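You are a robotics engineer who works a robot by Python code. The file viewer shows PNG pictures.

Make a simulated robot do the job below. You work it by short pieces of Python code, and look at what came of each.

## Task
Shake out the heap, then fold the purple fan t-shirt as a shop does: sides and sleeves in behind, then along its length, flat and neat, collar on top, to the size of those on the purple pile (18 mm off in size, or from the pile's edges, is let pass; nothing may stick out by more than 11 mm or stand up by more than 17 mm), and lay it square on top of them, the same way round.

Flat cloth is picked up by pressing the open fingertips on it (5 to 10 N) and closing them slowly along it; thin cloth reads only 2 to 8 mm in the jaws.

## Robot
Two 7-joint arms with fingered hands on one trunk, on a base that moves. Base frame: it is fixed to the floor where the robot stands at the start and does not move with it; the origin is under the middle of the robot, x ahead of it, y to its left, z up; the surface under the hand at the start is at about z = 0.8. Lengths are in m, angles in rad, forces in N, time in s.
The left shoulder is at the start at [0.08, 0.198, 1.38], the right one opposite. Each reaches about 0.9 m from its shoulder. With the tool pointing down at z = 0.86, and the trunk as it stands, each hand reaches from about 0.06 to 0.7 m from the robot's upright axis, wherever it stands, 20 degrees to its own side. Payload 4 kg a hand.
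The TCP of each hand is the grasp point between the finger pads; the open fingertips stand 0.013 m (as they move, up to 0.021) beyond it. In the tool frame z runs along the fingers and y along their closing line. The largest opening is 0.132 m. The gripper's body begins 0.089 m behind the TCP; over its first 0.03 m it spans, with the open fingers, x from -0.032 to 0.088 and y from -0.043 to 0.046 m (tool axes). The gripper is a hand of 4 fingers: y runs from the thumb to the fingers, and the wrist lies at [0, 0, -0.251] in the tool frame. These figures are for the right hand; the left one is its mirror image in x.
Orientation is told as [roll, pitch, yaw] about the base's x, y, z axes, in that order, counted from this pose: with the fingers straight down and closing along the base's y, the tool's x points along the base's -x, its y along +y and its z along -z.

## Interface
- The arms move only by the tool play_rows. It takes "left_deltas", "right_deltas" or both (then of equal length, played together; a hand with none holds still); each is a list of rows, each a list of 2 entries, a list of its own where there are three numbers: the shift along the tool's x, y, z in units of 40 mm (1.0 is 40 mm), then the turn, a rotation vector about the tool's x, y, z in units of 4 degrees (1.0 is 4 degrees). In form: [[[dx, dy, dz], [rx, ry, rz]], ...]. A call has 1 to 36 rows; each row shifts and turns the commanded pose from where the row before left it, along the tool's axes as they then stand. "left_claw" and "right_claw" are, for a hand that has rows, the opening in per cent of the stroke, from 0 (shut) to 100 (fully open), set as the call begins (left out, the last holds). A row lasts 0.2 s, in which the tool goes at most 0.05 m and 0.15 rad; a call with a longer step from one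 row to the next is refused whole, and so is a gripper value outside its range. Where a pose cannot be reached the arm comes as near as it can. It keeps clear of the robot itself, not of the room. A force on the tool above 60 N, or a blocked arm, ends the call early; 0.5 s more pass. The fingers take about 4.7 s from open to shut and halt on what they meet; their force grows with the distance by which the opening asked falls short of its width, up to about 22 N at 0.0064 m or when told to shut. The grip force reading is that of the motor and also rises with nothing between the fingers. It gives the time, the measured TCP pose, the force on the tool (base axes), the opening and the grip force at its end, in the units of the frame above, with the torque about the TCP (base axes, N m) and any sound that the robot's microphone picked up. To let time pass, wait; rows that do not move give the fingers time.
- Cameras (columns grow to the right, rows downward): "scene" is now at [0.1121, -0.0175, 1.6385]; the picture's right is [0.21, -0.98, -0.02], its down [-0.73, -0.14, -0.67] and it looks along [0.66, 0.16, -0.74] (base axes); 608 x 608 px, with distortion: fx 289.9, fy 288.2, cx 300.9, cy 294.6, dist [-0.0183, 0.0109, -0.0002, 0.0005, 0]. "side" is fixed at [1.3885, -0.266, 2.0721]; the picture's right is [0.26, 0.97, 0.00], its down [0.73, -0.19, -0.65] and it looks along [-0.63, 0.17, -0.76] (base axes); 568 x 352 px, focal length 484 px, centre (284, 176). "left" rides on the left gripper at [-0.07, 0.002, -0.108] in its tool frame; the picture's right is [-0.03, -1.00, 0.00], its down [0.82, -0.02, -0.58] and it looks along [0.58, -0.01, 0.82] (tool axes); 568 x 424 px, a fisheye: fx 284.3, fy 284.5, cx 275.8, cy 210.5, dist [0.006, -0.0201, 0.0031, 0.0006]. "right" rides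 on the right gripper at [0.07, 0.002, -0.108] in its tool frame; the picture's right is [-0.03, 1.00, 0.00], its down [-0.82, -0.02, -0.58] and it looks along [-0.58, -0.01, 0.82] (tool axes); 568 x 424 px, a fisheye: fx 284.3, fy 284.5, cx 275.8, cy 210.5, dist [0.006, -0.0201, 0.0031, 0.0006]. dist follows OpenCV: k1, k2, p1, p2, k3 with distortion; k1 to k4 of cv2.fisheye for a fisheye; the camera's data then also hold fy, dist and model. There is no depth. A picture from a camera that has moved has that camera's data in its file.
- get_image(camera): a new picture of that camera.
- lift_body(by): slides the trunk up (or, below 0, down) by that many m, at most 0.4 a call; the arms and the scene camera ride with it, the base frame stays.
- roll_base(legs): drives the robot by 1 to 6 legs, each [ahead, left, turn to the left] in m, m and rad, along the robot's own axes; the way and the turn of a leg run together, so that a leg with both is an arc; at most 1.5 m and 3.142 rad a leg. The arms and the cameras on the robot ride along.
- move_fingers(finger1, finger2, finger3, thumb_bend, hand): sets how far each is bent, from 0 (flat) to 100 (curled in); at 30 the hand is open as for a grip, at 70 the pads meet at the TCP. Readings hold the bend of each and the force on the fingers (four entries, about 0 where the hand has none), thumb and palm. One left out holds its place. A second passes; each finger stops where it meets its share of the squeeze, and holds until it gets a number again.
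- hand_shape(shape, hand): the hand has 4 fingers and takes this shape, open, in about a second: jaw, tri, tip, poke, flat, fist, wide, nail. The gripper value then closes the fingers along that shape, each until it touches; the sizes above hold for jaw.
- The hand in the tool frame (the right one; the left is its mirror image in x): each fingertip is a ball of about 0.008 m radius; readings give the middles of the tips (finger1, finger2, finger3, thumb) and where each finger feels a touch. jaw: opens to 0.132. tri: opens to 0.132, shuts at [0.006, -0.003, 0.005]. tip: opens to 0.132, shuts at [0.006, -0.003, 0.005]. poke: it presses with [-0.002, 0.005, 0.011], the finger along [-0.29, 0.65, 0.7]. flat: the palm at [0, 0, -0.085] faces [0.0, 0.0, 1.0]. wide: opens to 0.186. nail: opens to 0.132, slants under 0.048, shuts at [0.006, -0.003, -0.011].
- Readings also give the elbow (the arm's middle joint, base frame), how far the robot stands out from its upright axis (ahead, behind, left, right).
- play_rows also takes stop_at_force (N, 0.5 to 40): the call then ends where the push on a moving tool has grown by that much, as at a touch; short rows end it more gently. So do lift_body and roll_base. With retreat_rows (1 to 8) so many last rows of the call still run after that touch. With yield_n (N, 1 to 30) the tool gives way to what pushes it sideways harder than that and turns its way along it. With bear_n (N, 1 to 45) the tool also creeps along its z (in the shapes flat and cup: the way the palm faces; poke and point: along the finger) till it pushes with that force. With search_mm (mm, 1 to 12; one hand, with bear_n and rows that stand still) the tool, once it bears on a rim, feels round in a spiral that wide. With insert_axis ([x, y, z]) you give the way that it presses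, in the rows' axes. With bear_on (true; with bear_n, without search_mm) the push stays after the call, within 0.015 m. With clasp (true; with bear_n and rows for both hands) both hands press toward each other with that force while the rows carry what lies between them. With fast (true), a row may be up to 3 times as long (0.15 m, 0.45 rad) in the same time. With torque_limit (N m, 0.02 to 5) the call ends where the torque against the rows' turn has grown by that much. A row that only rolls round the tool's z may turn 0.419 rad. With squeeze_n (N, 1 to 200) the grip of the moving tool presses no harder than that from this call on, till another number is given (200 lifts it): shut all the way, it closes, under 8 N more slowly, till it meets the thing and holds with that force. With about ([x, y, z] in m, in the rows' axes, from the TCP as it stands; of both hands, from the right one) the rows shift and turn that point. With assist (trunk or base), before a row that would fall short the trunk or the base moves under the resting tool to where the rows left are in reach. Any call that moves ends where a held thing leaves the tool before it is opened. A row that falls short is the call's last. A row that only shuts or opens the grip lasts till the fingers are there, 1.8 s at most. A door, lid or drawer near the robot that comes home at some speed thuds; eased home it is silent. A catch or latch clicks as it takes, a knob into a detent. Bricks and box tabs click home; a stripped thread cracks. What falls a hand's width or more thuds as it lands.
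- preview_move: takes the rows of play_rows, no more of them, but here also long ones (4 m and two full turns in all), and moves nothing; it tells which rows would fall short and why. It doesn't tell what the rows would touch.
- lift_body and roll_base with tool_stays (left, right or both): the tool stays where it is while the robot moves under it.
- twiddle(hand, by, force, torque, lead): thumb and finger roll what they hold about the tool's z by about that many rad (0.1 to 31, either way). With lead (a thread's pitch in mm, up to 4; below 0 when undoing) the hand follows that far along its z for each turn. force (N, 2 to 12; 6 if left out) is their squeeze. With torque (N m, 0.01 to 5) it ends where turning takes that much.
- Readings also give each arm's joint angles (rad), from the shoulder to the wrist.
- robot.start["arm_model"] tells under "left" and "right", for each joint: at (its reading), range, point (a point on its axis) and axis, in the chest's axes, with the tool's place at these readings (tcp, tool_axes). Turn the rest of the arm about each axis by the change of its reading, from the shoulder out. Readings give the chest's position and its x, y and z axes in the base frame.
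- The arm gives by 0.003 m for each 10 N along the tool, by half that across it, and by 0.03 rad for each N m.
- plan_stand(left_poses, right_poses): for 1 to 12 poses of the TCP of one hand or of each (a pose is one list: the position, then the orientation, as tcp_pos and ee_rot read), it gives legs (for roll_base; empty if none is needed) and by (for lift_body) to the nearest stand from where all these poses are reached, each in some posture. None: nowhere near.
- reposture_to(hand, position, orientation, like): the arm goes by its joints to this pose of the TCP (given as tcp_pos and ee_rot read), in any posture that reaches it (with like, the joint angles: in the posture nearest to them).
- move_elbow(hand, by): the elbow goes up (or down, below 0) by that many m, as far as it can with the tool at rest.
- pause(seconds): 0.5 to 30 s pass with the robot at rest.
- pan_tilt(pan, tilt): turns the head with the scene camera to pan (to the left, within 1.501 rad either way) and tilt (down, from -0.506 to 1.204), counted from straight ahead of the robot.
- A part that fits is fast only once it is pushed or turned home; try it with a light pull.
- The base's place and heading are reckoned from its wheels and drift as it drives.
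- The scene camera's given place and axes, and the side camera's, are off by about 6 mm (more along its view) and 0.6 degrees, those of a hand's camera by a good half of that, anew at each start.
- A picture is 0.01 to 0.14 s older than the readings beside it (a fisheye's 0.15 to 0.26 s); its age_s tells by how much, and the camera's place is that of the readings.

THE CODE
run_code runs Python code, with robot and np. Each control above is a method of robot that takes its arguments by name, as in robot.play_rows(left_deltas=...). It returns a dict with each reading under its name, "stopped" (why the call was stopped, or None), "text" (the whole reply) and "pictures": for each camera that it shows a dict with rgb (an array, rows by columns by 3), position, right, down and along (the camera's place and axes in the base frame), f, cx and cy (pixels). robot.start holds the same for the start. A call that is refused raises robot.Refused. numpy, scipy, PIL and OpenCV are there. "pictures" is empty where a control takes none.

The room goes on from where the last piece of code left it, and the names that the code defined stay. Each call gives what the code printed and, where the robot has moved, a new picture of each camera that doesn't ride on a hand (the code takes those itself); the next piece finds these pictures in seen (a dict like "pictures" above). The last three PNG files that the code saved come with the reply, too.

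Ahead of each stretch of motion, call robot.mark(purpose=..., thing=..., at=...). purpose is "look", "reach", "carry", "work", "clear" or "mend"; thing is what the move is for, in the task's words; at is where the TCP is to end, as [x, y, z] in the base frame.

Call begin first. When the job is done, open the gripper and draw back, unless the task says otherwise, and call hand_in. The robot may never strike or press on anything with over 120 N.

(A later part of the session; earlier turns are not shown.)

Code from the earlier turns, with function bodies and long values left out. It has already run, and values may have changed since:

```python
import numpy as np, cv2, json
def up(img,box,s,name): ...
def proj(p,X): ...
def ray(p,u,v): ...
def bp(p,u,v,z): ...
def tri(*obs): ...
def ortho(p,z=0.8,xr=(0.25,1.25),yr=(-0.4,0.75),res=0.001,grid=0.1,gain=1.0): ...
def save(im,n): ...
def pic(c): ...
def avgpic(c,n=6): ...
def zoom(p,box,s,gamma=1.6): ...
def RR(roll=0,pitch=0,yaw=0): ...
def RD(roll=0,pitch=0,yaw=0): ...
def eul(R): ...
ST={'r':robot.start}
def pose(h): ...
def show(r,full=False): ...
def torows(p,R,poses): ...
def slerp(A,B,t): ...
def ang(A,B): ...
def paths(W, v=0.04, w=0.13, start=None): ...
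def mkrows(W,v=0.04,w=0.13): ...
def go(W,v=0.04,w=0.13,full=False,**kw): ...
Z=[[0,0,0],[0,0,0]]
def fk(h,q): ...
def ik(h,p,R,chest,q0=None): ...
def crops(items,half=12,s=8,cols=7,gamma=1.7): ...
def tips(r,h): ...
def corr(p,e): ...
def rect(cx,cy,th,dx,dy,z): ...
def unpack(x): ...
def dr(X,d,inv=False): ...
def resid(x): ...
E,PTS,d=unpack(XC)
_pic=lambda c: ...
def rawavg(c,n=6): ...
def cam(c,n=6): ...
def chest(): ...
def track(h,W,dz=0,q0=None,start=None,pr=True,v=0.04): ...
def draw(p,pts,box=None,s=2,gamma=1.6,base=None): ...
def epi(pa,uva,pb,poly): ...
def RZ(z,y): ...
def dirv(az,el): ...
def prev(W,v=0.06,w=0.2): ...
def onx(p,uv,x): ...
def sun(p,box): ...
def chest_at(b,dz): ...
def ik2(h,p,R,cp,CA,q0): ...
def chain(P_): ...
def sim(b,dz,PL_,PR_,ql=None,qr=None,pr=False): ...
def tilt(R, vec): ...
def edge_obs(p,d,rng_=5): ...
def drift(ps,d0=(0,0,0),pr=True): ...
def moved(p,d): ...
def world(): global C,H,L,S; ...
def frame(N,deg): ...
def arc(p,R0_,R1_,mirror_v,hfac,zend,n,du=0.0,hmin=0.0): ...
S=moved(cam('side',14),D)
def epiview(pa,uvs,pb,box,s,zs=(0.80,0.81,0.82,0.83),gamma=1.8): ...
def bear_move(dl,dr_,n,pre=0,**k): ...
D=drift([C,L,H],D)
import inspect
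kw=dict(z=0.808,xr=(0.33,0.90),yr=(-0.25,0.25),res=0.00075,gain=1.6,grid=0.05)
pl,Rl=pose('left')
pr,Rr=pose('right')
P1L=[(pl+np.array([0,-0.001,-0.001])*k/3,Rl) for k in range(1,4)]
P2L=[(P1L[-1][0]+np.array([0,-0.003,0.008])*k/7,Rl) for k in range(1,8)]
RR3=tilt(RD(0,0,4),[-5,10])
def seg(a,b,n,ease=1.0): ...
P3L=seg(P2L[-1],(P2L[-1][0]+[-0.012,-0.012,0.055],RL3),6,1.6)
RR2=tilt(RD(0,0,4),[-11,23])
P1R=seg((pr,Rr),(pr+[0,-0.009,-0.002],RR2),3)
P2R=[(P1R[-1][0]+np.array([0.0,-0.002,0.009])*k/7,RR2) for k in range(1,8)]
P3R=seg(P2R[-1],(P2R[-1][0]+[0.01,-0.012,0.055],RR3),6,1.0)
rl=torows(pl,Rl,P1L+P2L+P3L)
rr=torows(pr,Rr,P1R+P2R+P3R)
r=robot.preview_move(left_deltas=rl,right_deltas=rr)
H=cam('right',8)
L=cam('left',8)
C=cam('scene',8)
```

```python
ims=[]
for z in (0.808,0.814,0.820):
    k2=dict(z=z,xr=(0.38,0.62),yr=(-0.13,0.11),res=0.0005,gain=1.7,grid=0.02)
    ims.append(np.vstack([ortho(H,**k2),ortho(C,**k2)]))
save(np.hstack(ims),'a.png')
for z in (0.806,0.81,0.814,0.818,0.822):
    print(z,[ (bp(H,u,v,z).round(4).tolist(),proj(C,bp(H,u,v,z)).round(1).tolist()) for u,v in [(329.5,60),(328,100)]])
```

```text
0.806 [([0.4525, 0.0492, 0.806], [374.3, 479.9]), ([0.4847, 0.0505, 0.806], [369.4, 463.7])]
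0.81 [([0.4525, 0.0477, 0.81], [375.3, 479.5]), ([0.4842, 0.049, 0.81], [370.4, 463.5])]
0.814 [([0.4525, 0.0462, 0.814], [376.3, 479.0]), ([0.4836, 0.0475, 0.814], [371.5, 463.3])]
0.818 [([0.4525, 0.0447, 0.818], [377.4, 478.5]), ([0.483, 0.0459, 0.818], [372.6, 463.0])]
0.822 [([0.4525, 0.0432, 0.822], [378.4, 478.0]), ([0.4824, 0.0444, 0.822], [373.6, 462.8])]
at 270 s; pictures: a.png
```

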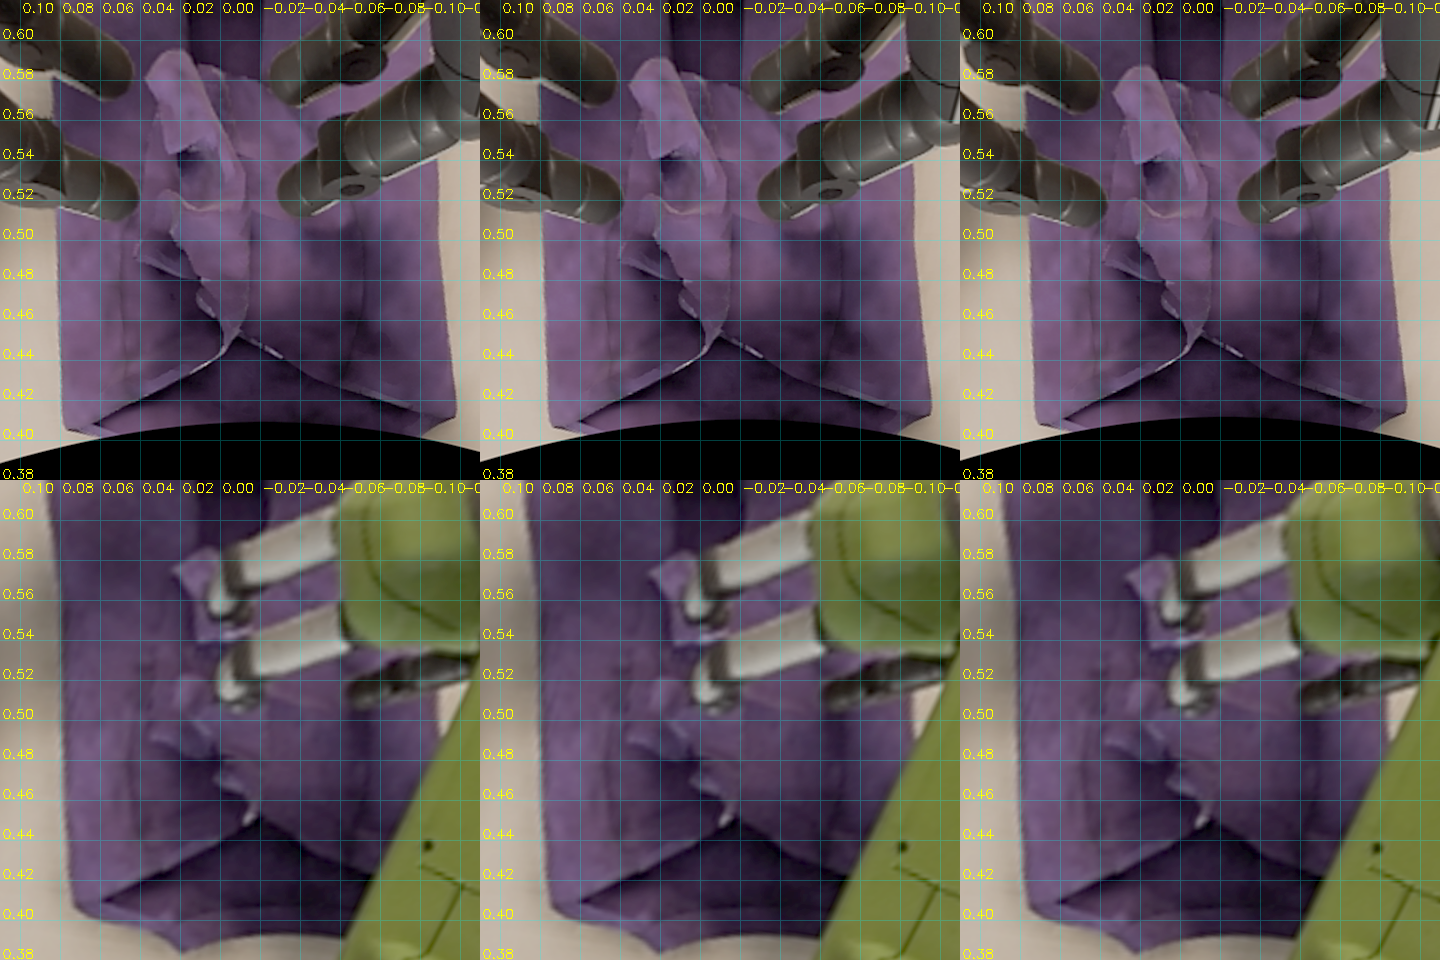

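```python
Rs=tilt(RD(0,0,0),[-3,-13])
wop=0.55*0.132
off=Rs@np.array([0,wop/2+0.008,0.005])
def tp(x,y,z): return (np.array([x,y,z])-off,Rs)
S0=[tp(0.522,0.057,0.85),tp(0.522,0.057,0.8225)]
S1=[tp(0.522,0.02,0.8225),tp(0.521,-0.005,0.826)]
S2=[tp(0.518,-0.04,0.826),tp(0.515,-0.075,0.824)]
r=prev({'right':S0+S1+S2},v=0.03);print(r['text'])
print(S0[1][0], Rs@np.array([0.018,0.044,0.005]),Rs@np.array([-0.018,0.044,0.005]),Rs@np.array([0.018,-0.044,0.005]))
```

```text
11 rows: ['every row is in reach']
every row is in reach
right fingertips at the last pose, as now bent (base frame): [[0.496, -0.09, 0.828], [0.532, -0.091, 0.826], [0.532, -0.145, 0.839], [0.496, -0.145, 0.841]]
[0.5225 0.015  0.8373] [-0.0185  0.0419 -0.0138] [ 0.0175  0.0416 -0.0157] [-0.018  -0.0439  0.006 ]
at 270 s; pictures: scene, side
```

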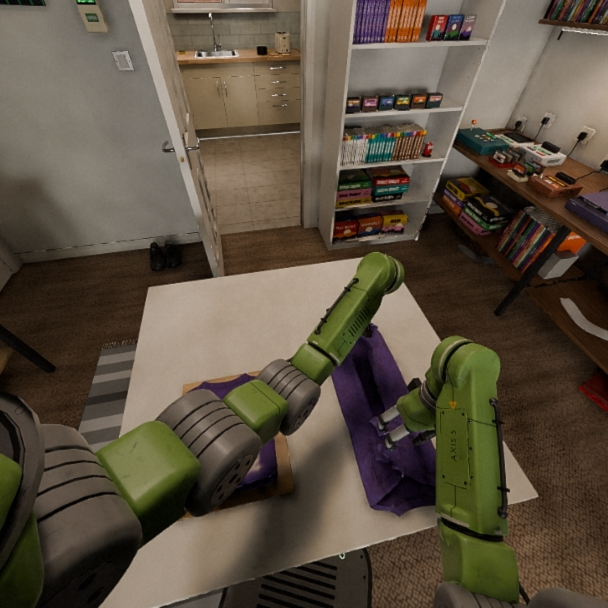

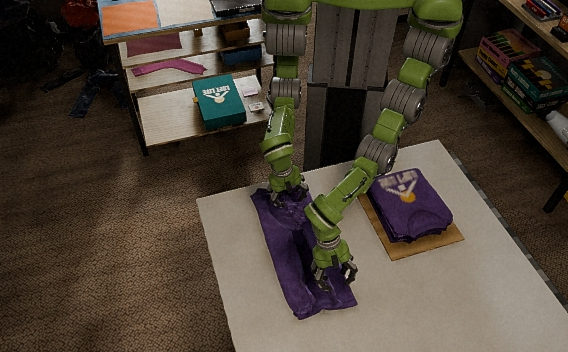

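```python
Rs=tilt(RD(0,0,0),[0,-13]); off=Rs@np.array([0,wop/2+0.008,0.005])
S0=[tp(0.522,0.057,0.85),tp(0.522,0.057,0.8225)]
S1=[tp(0.522,0.02,0.8225),tp(0.521,-0.005,0.826)]
S2=[tp(0.518,-0.04,0.826),tp(0.515,-0.075,0.824)]
robot.mark(purpose='work',thing='purple fan t-shirt: turn the left sleeve tip out flat',at=list(S2[-1][0]))
r=go({'right':S0+S1},v=[0.02,0.012,0.006,0.006],w=0.1,right_claw=55)
world()
k2=dict(z=0.818,xr=(0.38,0.62),yr=(-0.13,0.11),res=0.0005,gain=1.7,grid=0.02)
save(np.hstack([ortho(H,**k2),ortho(C,**k2),ortho(S,**k2)]),'a.png')
save(zoom(H,(0,0,568,424),2),'b.png')
```

```text
t 274.6 stopped None
  left [0.8156, 0.0416, 0.8932] [-8.3, 12.1, 178.9] F [-1.4, -3.6, -1.6] w 0.0338 g 0.0 ff [0.0, 0.1, 0.0, 0.1, 0.0, 0.0] q [-0.476, 0.778, -0.049, 1.176, 1.997, 2.358, 1.433]
  right [0.5206, -0.0471, 0.8407] [-12.8, 0.1, -0.3] F [-0.5, -0.1, 0.1] w 0.0722 g 0.1 ff [0.0, 0.1, 0.0, 0.0, 0.0, 0.0] q [-0.216, -0.775, 1.117, 1.548, 2.032, 2.353, 0.496]
at 275 s; pictures: scene, side, a.png, b.png
```

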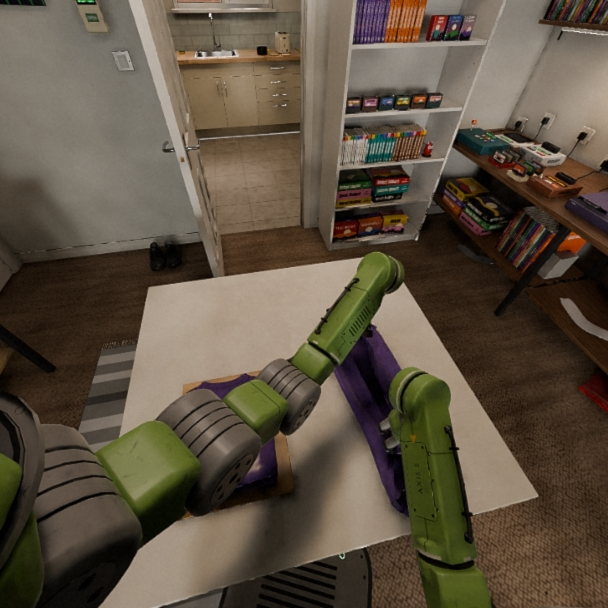

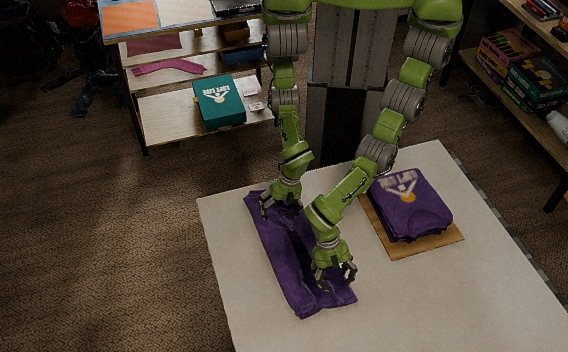

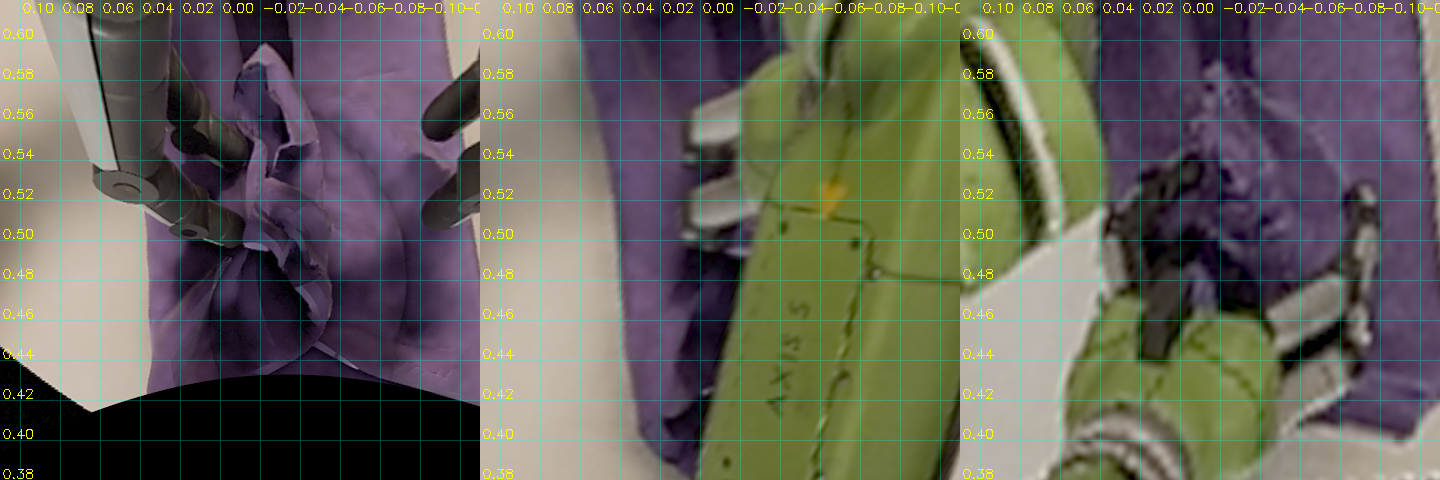

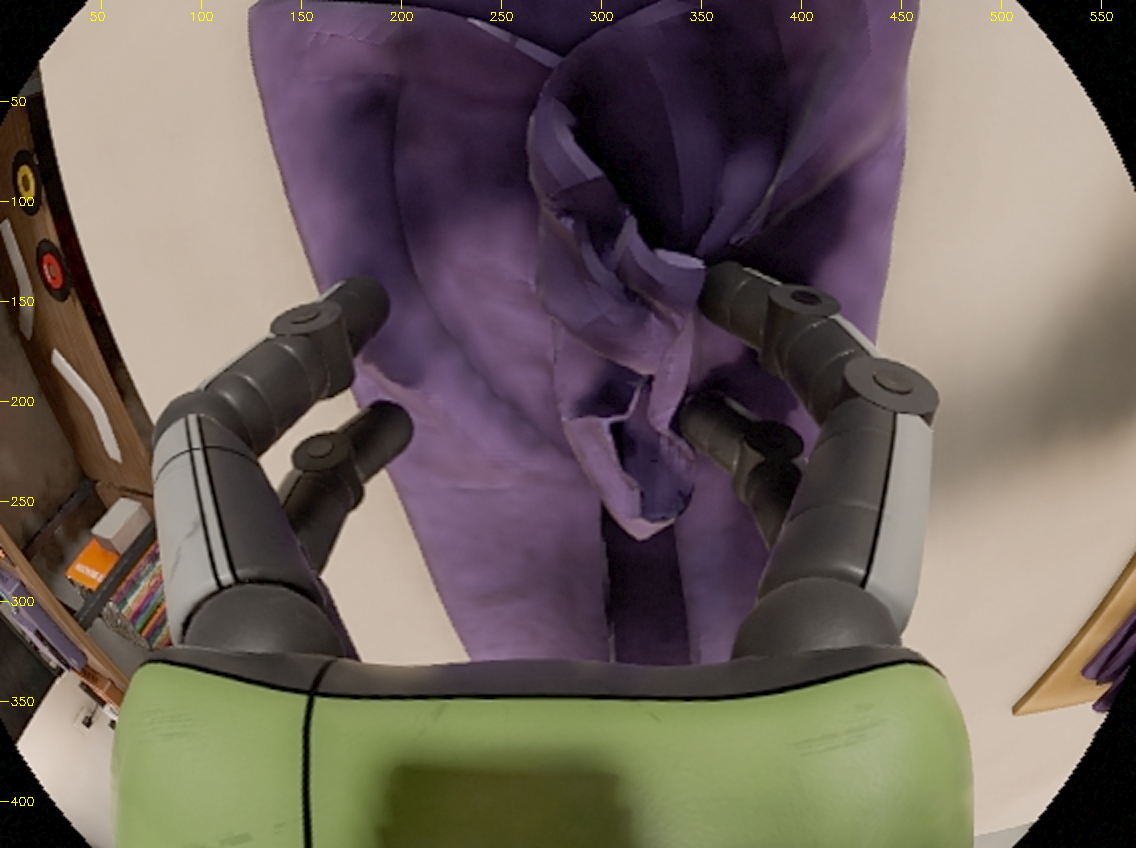

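```python
kw=dict(z=0.81,xr=(0.33,0.90),yr=(-0.25,0.25),res=0.00075,gain=1.6,grid=0.05)
save(np.hstack([ortho(C,**kw),ortho(S,**kw)]),'a.png')
k2=dict(z=0.81,xr=(0.38,0.70),yr=(-0.18,0.11),res=0.0004,gain=1.7,grid=0.02)
save(ortho(H,**k2),'b.png')
save(np.hstack([zoom(C,(340,390,450,520),6),cv2.resize(zoom(S,(240,170,340,260),7),(866,780))]),'c.png')
```

```text
at 275 s; pictures: a.png, b.png, c.png
```

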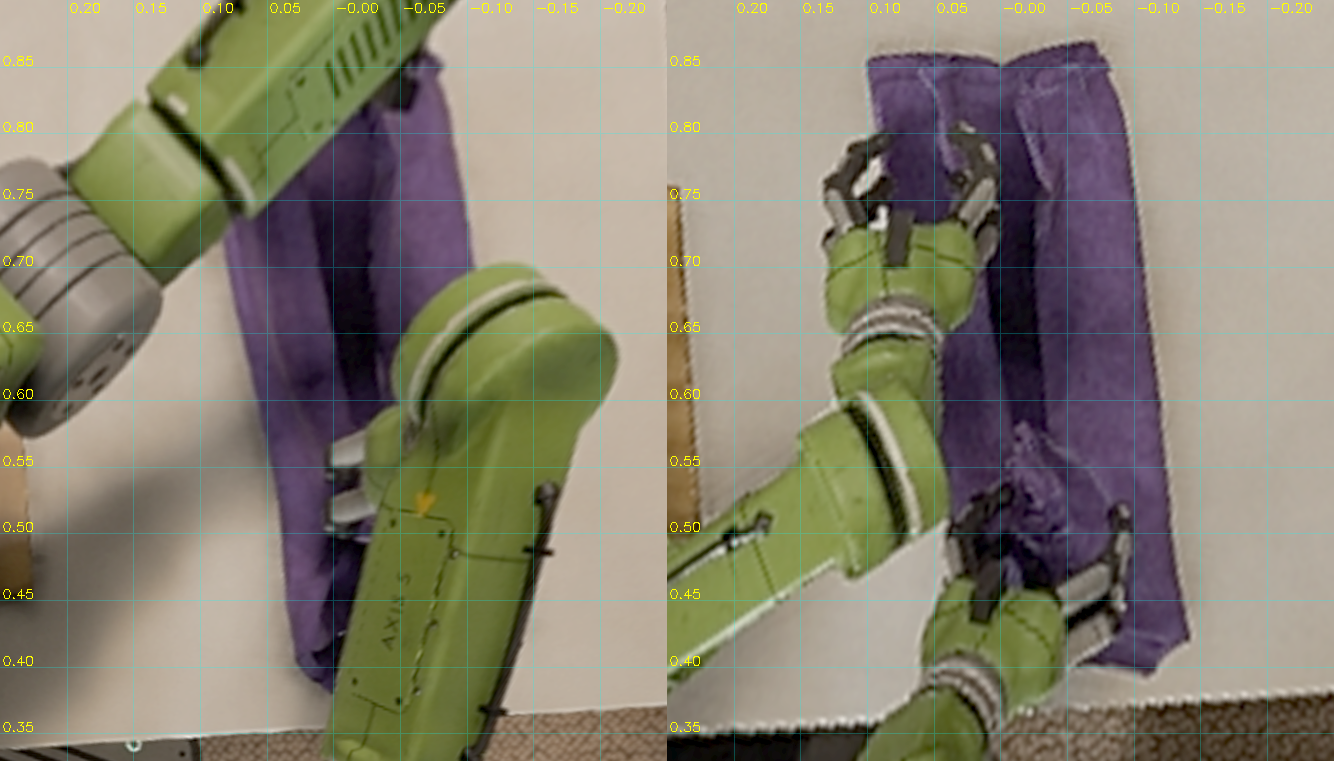

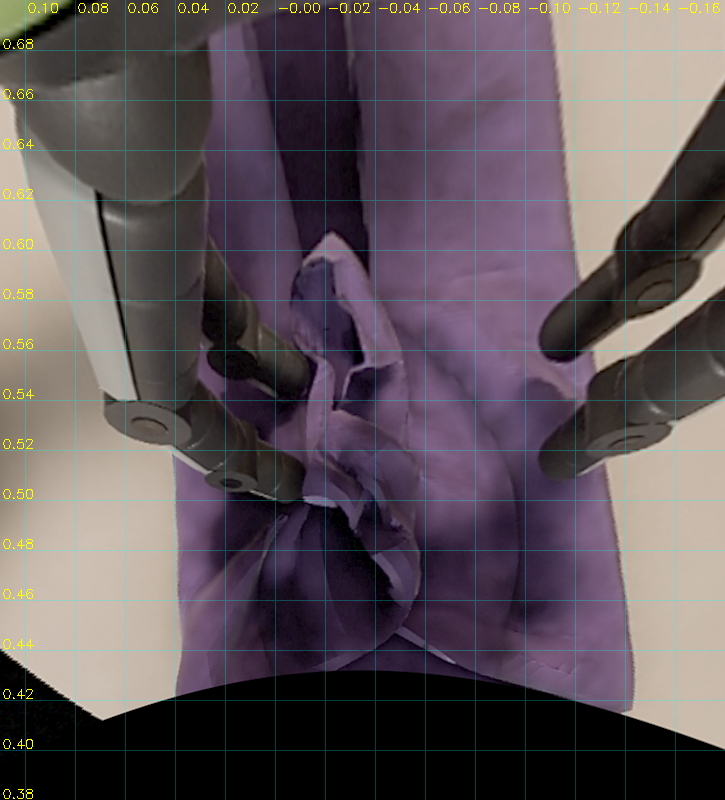

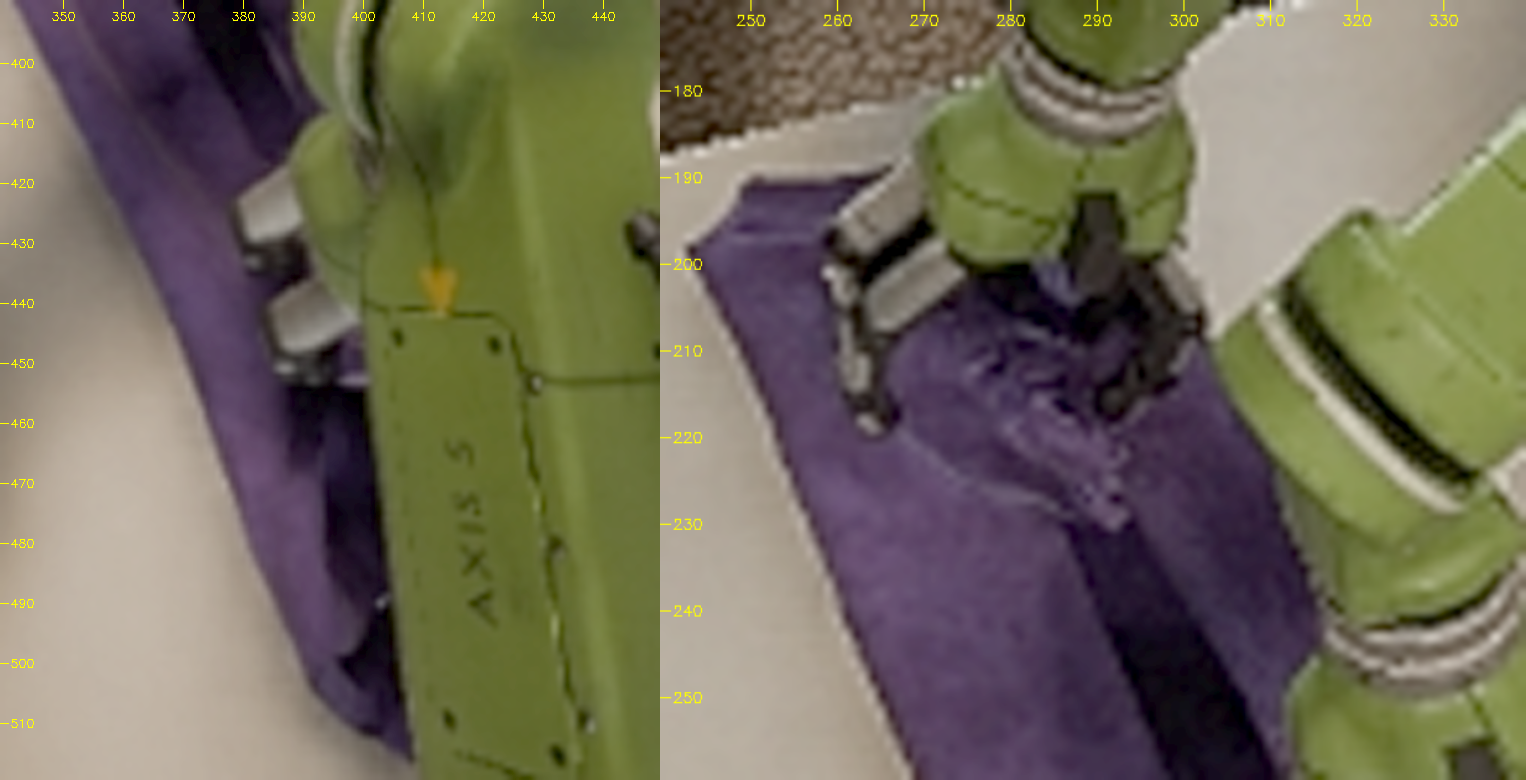

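```python
B=[tp(0.522,0.012,0.8235),tp(0.522,0.042,0.8225)]
robot.mark(purpose='mend',thing='purple fan t-shirt: slide the left flap back out to width',at=list(B[-1][0]))
r=go({'right':B},v=0.005,w=0.1)
world()
save(np.hstack([ortho(C,**kw),ortho(S,**kw)]),'a.png')
save(ortho(H,**k2),'c.png')
save(zoom(H,(0,0,568,424),2),'b.png')
```

```text
t 277.3 stopped None
  left [0.8156, 0.0417, 0.8932] [-8.3, 12.1, 178.9] F [-1.8, -4.0, -1.9] w 0.0338 g 0.0 ff [0.0, 0.1, 0.1, 0.0, 0.0, 0.1] q [-0.476, 0.778, -0.049, 1.176, 1.997, 2.358, 1.433]
  right [0.5215, 0.0006, 0.837] [-12.9, 0.2, 0.2] F [-1.2, -0.6, 1.2] w 0.0722 g 0.2 ff [0.0, 0.0, 0.1, 0.1, 0.0, 0.1] q [-0.393, -0.773, 1.1, 1.555, 1.984, 2.412, 0.618]
at 277 s; pictures: scene, side, a.png, c.png, b.png
```

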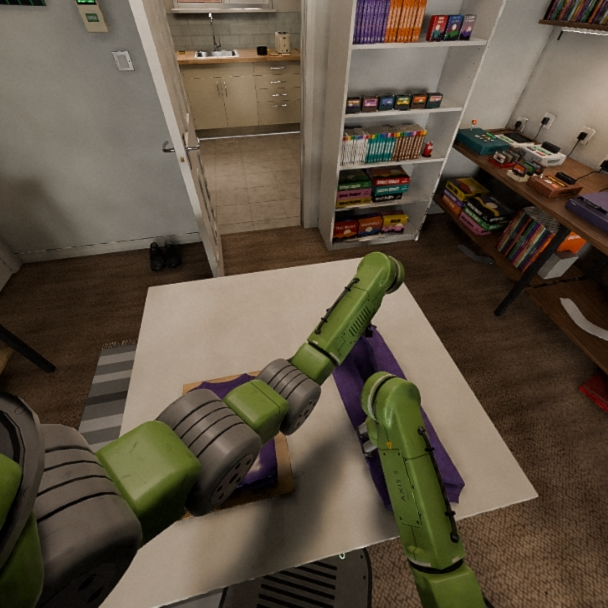

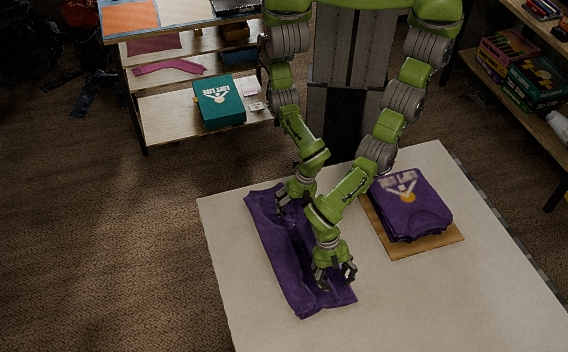

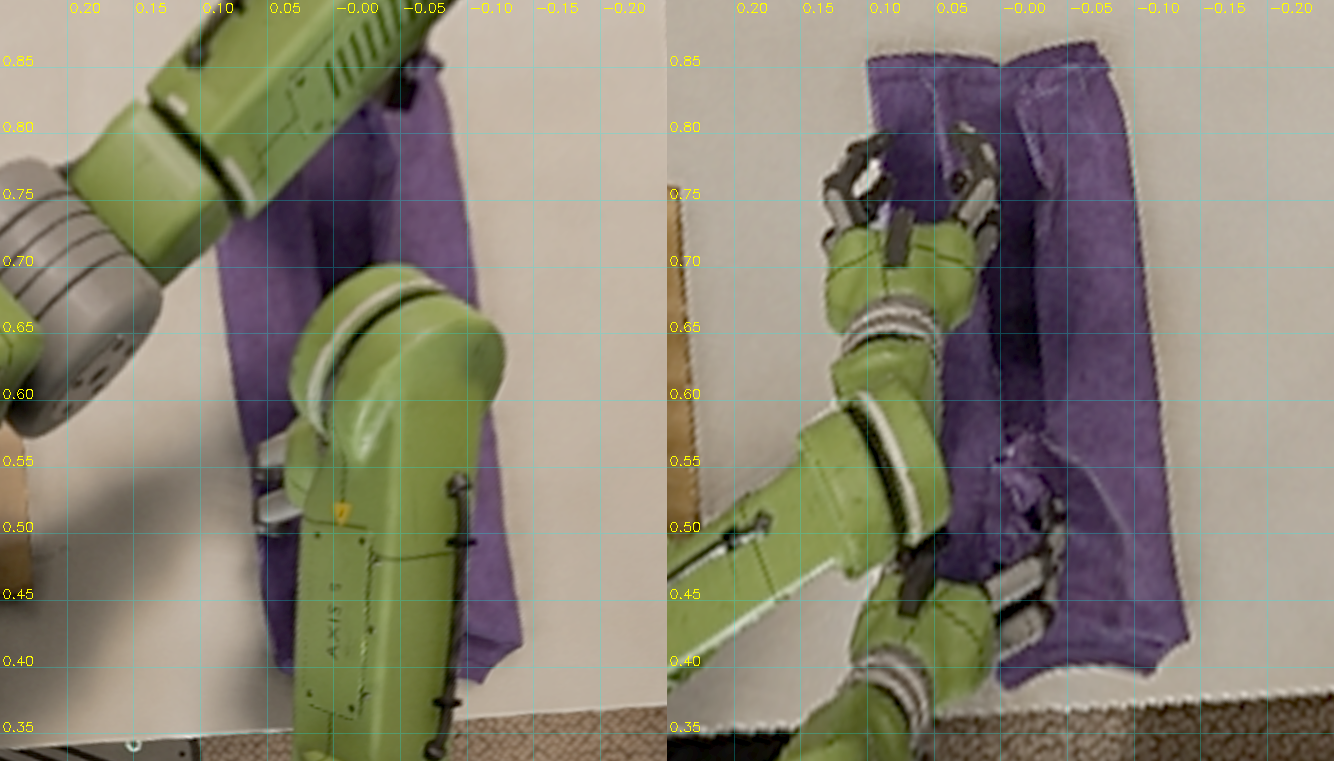

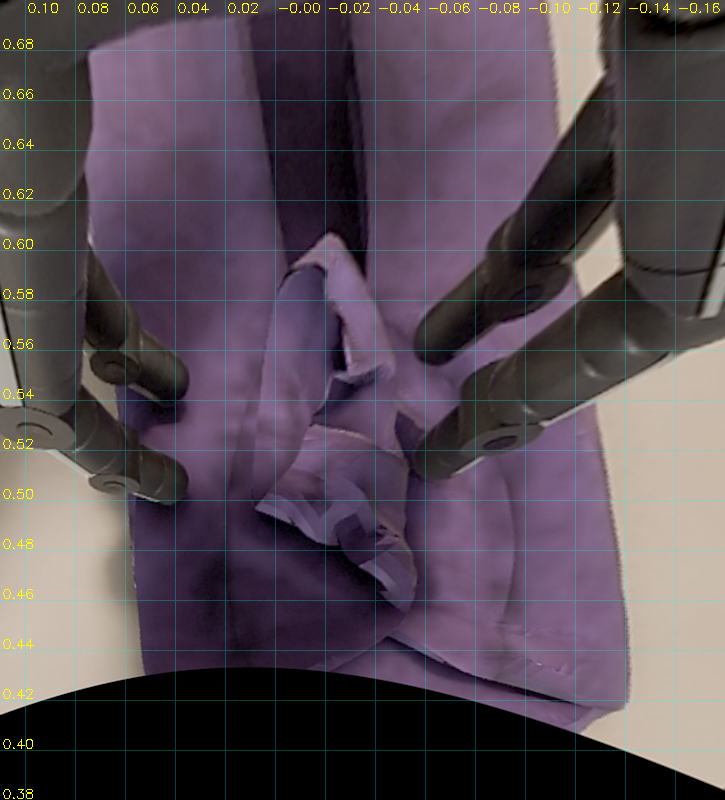

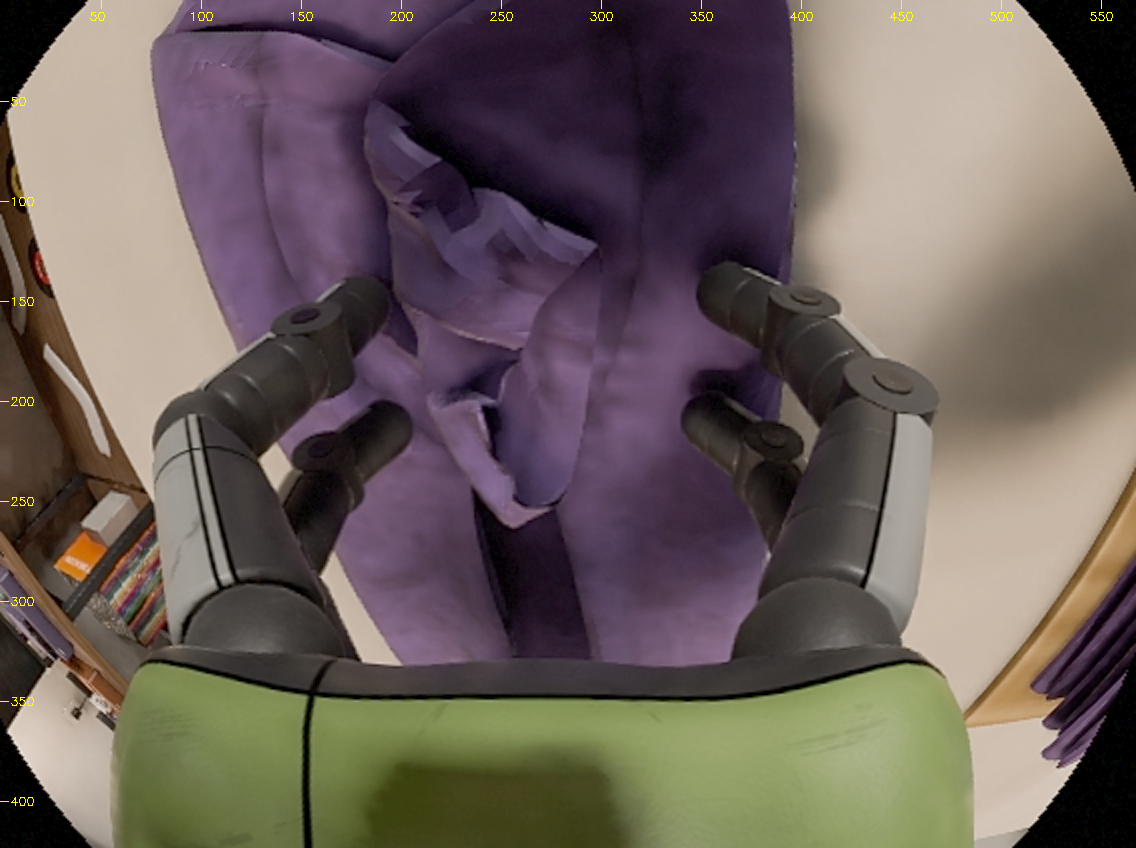

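```python
H1=cam('right',8)
robot.mark(purpose='mend',thing='purple fan t-shirt: left sleeve tip',at=[0.519,-0.002,0.866])
p0,R0=pose('right')
r=go({'right':[(p0+[0,0,0.016],Rs),(np.array([0.519,-0.002,0.866]),RD(0,0,0))]},v=[0.008,0.004],w=0.05,right_claw=20)
H2=cam('right',8);C=cam('scene',6)
save(np.hstack([zoom(H1,(160,30,330,280),4),zoom(H2,(170,30,340,280),4)]),'a.png')
save(np.hstack([zoom(C,(340,390,450,520),6),cv2.resize(zoom(moved(cam('side',6),D),(240,170,340,260),7),(866,780))]),'c.png')
```

```text
t 279.4 stopped None
  left [0.8156, 0.0416, 0.8932] [-8.3, 12.1, 178.9] F [-1.2, -3.4, -1.7] w 0.0338 g 0.1 ff [0.0, 0.1, 0.1, 0.0, 0.0, 0.0] q [-0.476, 0.778, -0.049, 1.176, 1.997, 2.358, 1.433]
  right [0.5189, -0.0091, 0.8646] [-0.4, -0.2, -0.2] F [-1.1, -0.1, 0.3] w 0.0272 g 0.1 ff [0.1, 0.0, 0.0, 0.1, 0.0, 0.1] q [-0.155, -0.819, 1.22, 1.552, 2.121, 2.538, 0.363]
at 279 s; pictures: scene, side, a.png, c.png
```

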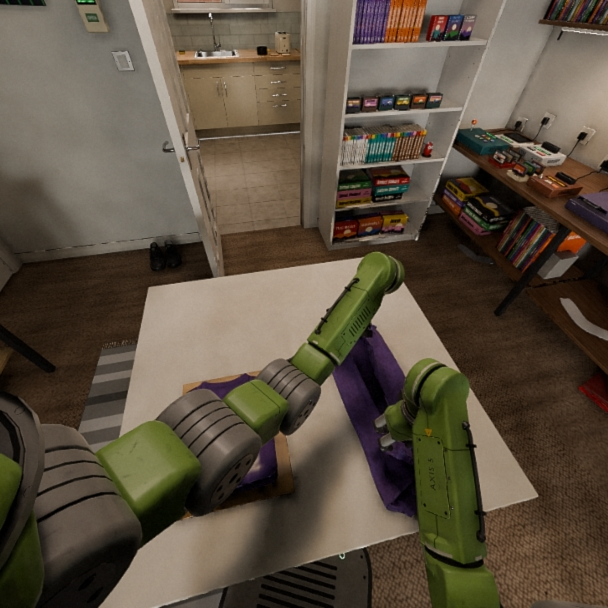

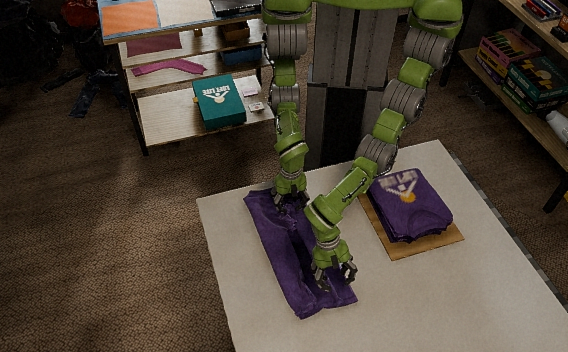

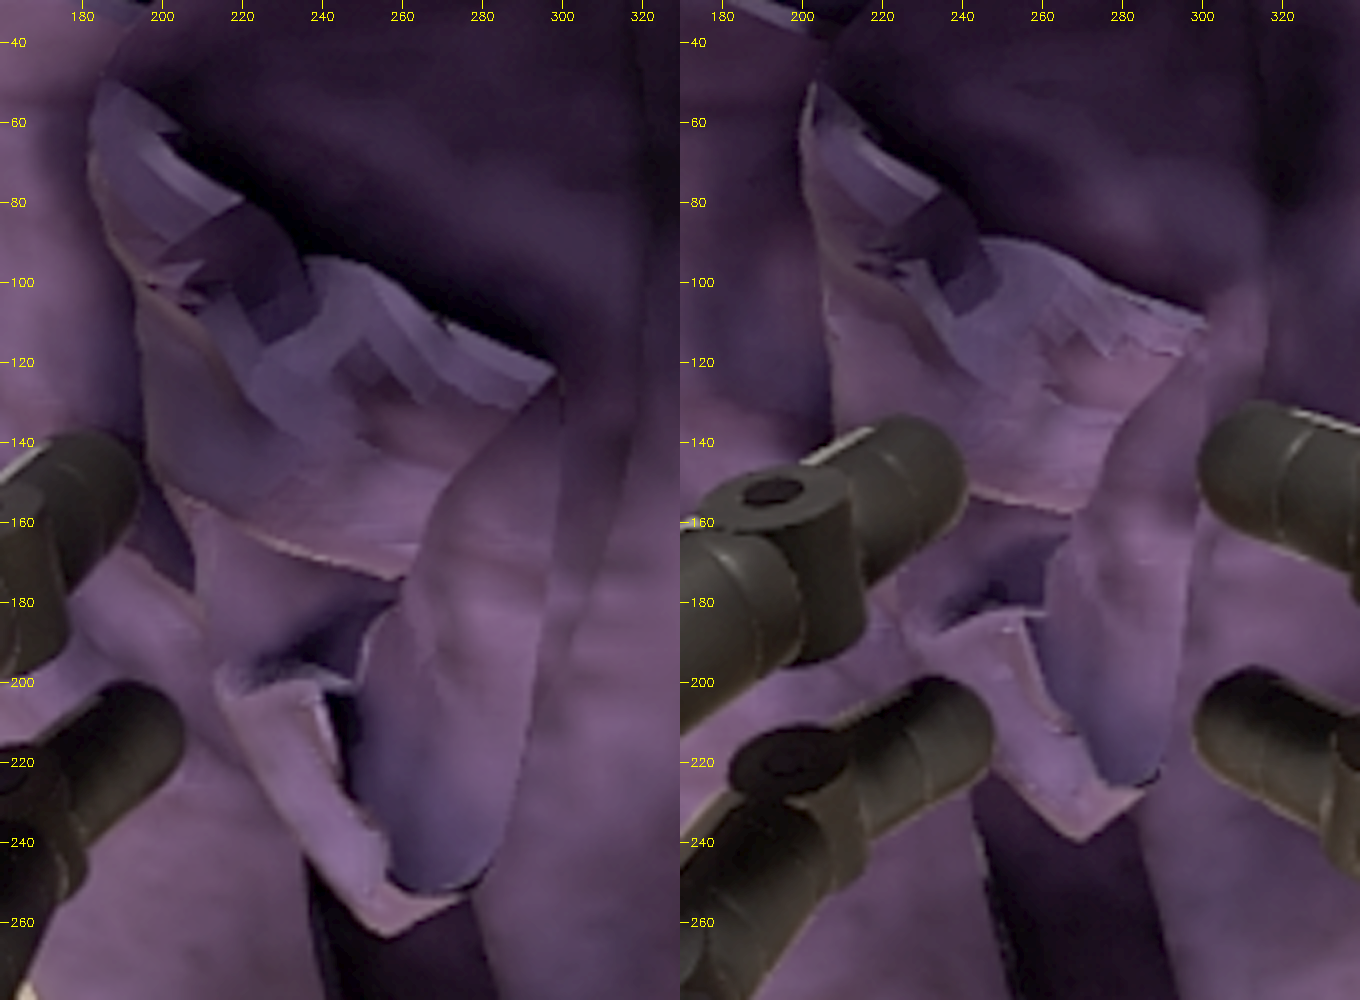

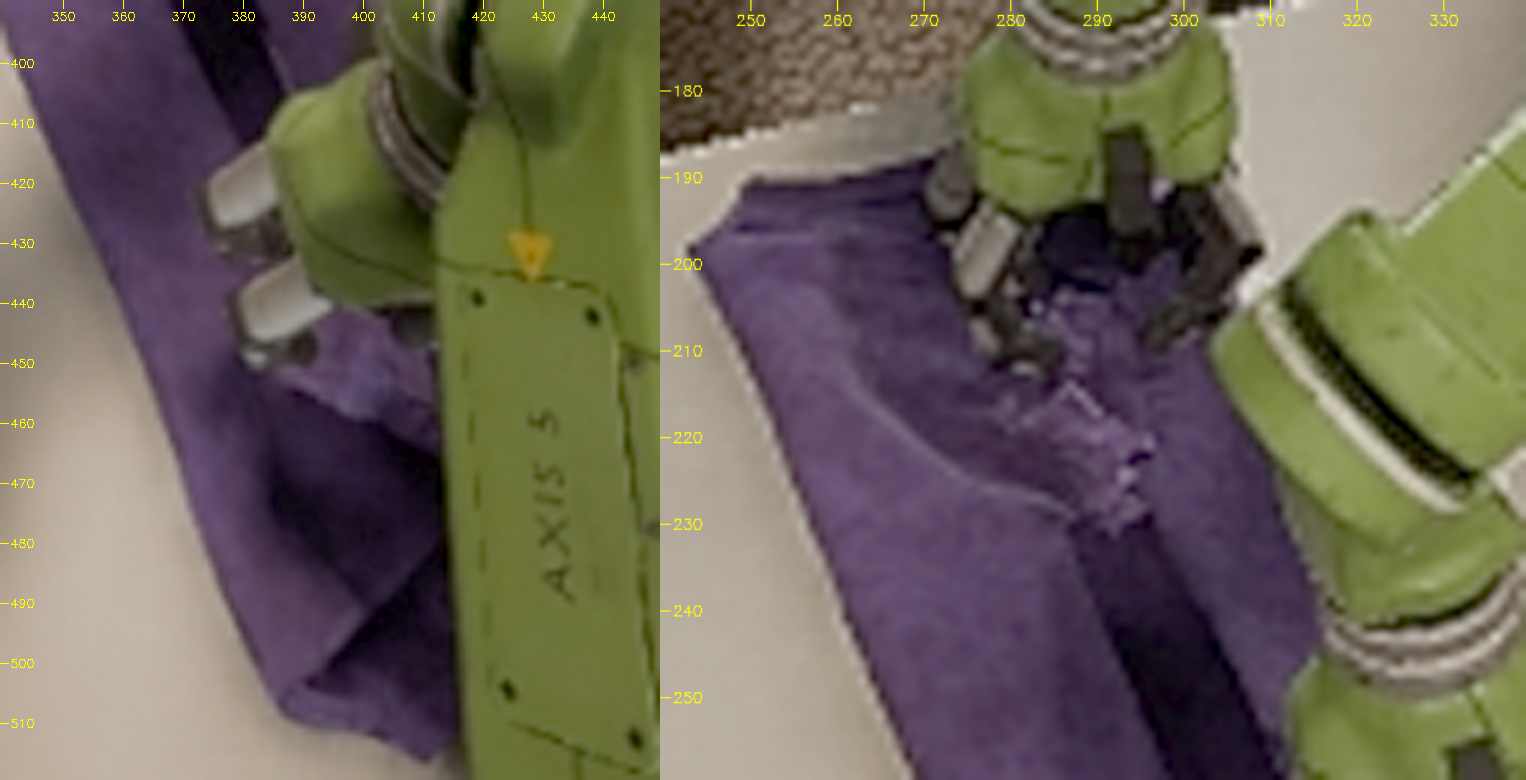

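```python
print(ST['r']['text'][:200])
for a,b in [((298,122),(301,110)),((220,79),(235,77)),((236,94),(246,89)),((256,263),(269,239.5)),((276,253),(285.5,226.5)),((239,203),(254,185)),((260,174),(269,158)),((186,50),(203,51)),((200,102),(214.5,96)),((214,198),(226,186)),((251,185),(261,172)),((226,115),(239,109))]:
    X,e=tri((H1,*a),(H2,*b));print(a,b,X,round(e[0],4))
print(tri((H2,301,110),(C,384,452.5)))
```

```text
t: 279.4
left_tcp_pos: [0.8156, 0.0416, 0.8932]
left_ee_rot: [-0.145, 0.211, 3.122]
left_ft_force: [-1.2, -3.4, -1.7]
left_wrist_torque: [0.72, -0.55, 0.15]
left_gripper_width: 0.0338
left_gripper_for
(298, 122) (301, 110) [0.4962 0.0082 0.8113] 0.0002
(220, 79) (235, 77) [ 0.4723 -0.0296  0.8188] 0.0001
(236, 94) (246, 89) [ 0.4818 -0.0247  0.8109] 0.0003
(256, 263) (269, 239.5) [ 0.5841 -0.0148  0.8297] 0.0004
(276, 253) (285.5, 226.5) [ 0.5768 -0.0025  0.8248] 0.0008
(239, 203) (254, 185) [ 0.5398 -0.0224  0.8272] 0.0003
(260, 174) (269, 158) [ 0.5269 -0.0126  0.8151] 0.0002
(186, 50) (203, 51) [ 0.4552 -0.0461  0.8207] 0.0001
(200, 102) (214.5, 96) [ 0.4836 -0.0426  0.8181] 0.0007
(214, 198) (226, 186) [ 0.5452 -0.0428  0.8177] 0.0
(251, 185) (261, 172) [ 0.5363 -0.0187  0.8144] 0.0008
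(226, 115) (239, 109) [ 0.4924 -0.0291  0.8163] 0.0001
(array([0.5014, 0.0087, 0.7993]), [0.0020916275325921834, 0.0020916275325919592])
at 279 s; pictures: none, as the robot has not moved
```

```python
p,R=pose('right')
print(p+R@np.array([0.07,0.002,-0.108]),H2['raw']['position'],H2['position'])
g=robot.get_image(camera='right');print({k:v for k,v in g.items() if k not in('pictures',)} if 'right_tcp_pos' in g else g.keys())
print(g['pictures']['right']['position'])
r=robot.preview_move(right_deltas=[Z]);print(r['text'])
print(ST['r']['text'][700:])
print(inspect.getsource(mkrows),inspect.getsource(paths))
```

```text
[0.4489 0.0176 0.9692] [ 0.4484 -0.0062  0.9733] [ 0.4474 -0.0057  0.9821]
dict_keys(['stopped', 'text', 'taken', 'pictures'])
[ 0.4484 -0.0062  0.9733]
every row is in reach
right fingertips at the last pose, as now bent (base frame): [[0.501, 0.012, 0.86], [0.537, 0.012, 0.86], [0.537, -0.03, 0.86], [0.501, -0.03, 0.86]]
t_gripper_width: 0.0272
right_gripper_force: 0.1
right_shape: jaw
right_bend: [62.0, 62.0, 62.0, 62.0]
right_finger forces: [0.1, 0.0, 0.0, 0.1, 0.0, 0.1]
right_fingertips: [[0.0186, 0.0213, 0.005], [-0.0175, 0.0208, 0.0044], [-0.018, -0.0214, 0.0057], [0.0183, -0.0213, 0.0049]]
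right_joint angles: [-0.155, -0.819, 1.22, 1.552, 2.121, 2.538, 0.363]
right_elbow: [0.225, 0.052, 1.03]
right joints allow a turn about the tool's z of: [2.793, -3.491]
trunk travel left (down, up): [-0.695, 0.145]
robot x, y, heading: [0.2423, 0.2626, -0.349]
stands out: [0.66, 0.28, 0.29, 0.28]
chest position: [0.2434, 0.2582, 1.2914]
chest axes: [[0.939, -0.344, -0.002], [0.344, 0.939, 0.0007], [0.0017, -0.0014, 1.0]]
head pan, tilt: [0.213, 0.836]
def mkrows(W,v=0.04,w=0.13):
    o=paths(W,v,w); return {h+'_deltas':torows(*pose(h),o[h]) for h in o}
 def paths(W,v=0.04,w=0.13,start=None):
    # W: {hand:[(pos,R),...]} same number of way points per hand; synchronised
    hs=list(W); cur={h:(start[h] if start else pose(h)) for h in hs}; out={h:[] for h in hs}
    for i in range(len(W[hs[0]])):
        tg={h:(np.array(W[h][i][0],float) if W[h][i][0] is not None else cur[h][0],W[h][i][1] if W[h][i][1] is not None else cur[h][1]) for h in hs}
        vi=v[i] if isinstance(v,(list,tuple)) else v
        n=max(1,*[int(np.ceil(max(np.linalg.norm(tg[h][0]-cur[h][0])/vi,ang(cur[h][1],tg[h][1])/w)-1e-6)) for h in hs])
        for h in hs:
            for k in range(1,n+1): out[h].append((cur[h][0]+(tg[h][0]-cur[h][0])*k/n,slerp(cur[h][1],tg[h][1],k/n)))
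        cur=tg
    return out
at 279 s; pictures: scene, side
```

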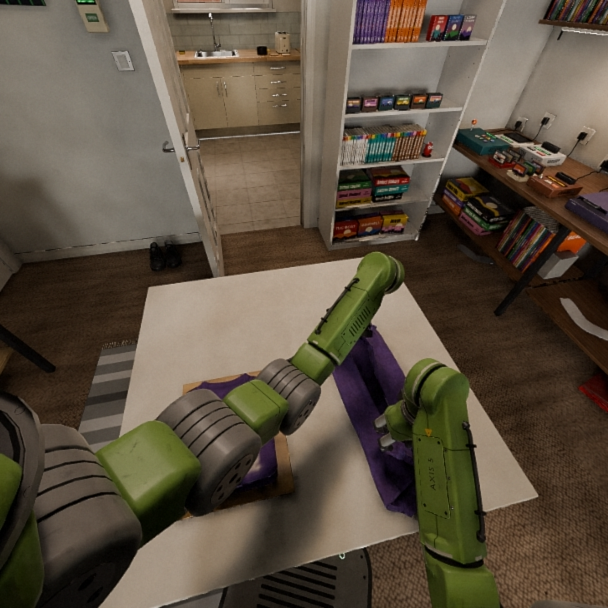

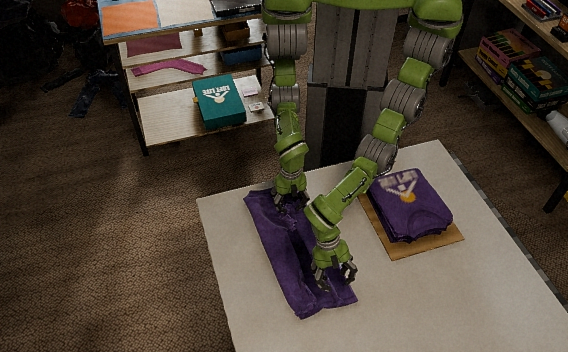

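```python
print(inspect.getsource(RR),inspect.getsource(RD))
R0=np.diag([-1.,1.,-1.])
p,R=pose('right')
print(p+R@np.array([0.07,0.002,-0.108]),H2['raw']['position'],H2['position'])
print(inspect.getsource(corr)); print(E)
import types
used=set()
for k,f in list(globals().items()):
    if isinstance(f,types.FunctionType) and f.__module__ in('__main__',None) or (isinstance(f,types.FunctionType) and f.__globals__ is globals()):
        def names(c):
            s=set(c.co_names)
            for x in c.co_consts:
                if isinstance(x,types.CodeType): s|=names(x)
            return s
        used|={n for n in names(f.__code__) if n in globals() and not callable(globals()[n]) and not isinstance(globals()[n],types.ModuleType)}
print(sorted(used))
```

```text
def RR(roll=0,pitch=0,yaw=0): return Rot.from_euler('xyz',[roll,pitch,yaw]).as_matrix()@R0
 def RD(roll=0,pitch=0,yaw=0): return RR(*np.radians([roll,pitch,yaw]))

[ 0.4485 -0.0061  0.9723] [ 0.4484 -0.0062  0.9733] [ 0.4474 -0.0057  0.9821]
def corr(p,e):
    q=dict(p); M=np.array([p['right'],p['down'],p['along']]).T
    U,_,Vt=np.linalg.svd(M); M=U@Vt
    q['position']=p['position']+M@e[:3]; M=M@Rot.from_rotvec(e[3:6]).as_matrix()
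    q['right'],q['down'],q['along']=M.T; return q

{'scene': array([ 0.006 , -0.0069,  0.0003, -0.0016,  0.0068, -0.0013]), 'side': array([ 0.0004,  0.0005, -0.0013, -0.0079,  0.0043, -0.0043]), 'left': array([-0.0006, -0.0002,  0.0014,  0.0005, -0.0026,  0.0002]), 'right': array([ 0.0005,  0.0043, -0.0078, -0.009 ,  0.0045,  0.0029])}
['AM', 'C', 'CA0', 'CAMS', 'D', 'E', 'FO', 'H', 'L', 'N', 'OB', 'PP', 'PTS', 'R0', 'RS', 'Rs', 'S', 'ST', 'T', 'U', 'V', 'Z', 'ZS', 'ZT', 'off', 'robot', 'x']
at 279 s; pictures: none, as the robot has not moved
```

```python
tips=[p+R@np.array(t) for t in ST['r']['right_fingertips']]
save(draw(H2,tips,s=2),'b.png')
ims=[]
for z in (0.810,0.817,0.824):
    k3=dict(z=z,xr=(0.42,0.62),yr=(-0.14,0.07),res=0.00045,gain=1.7,grid=0)
    a=ortho(H1,**k3).mean(2);b=ortho(H2,**k3).mean(2);c=ortho(C,**k3).mean(2)
    def hp(a):
        a=a.astype(np.float32);return np.clip(128+5*(cv2.GaussianBlur(a,(0,0),1)-cv2.GaussianBlur(a,(0,0),8)),0,255)
    ims.append(np.vstack([np.dstack([hp(a),hp(b),hp(b)]),np.dstack([hp(c),hp(b),hp(b)])]).astype(np.uint8))
save(np.hstack(ims),'a.png')
```

```text
at 279 s; pictures: b.png, a.png
```

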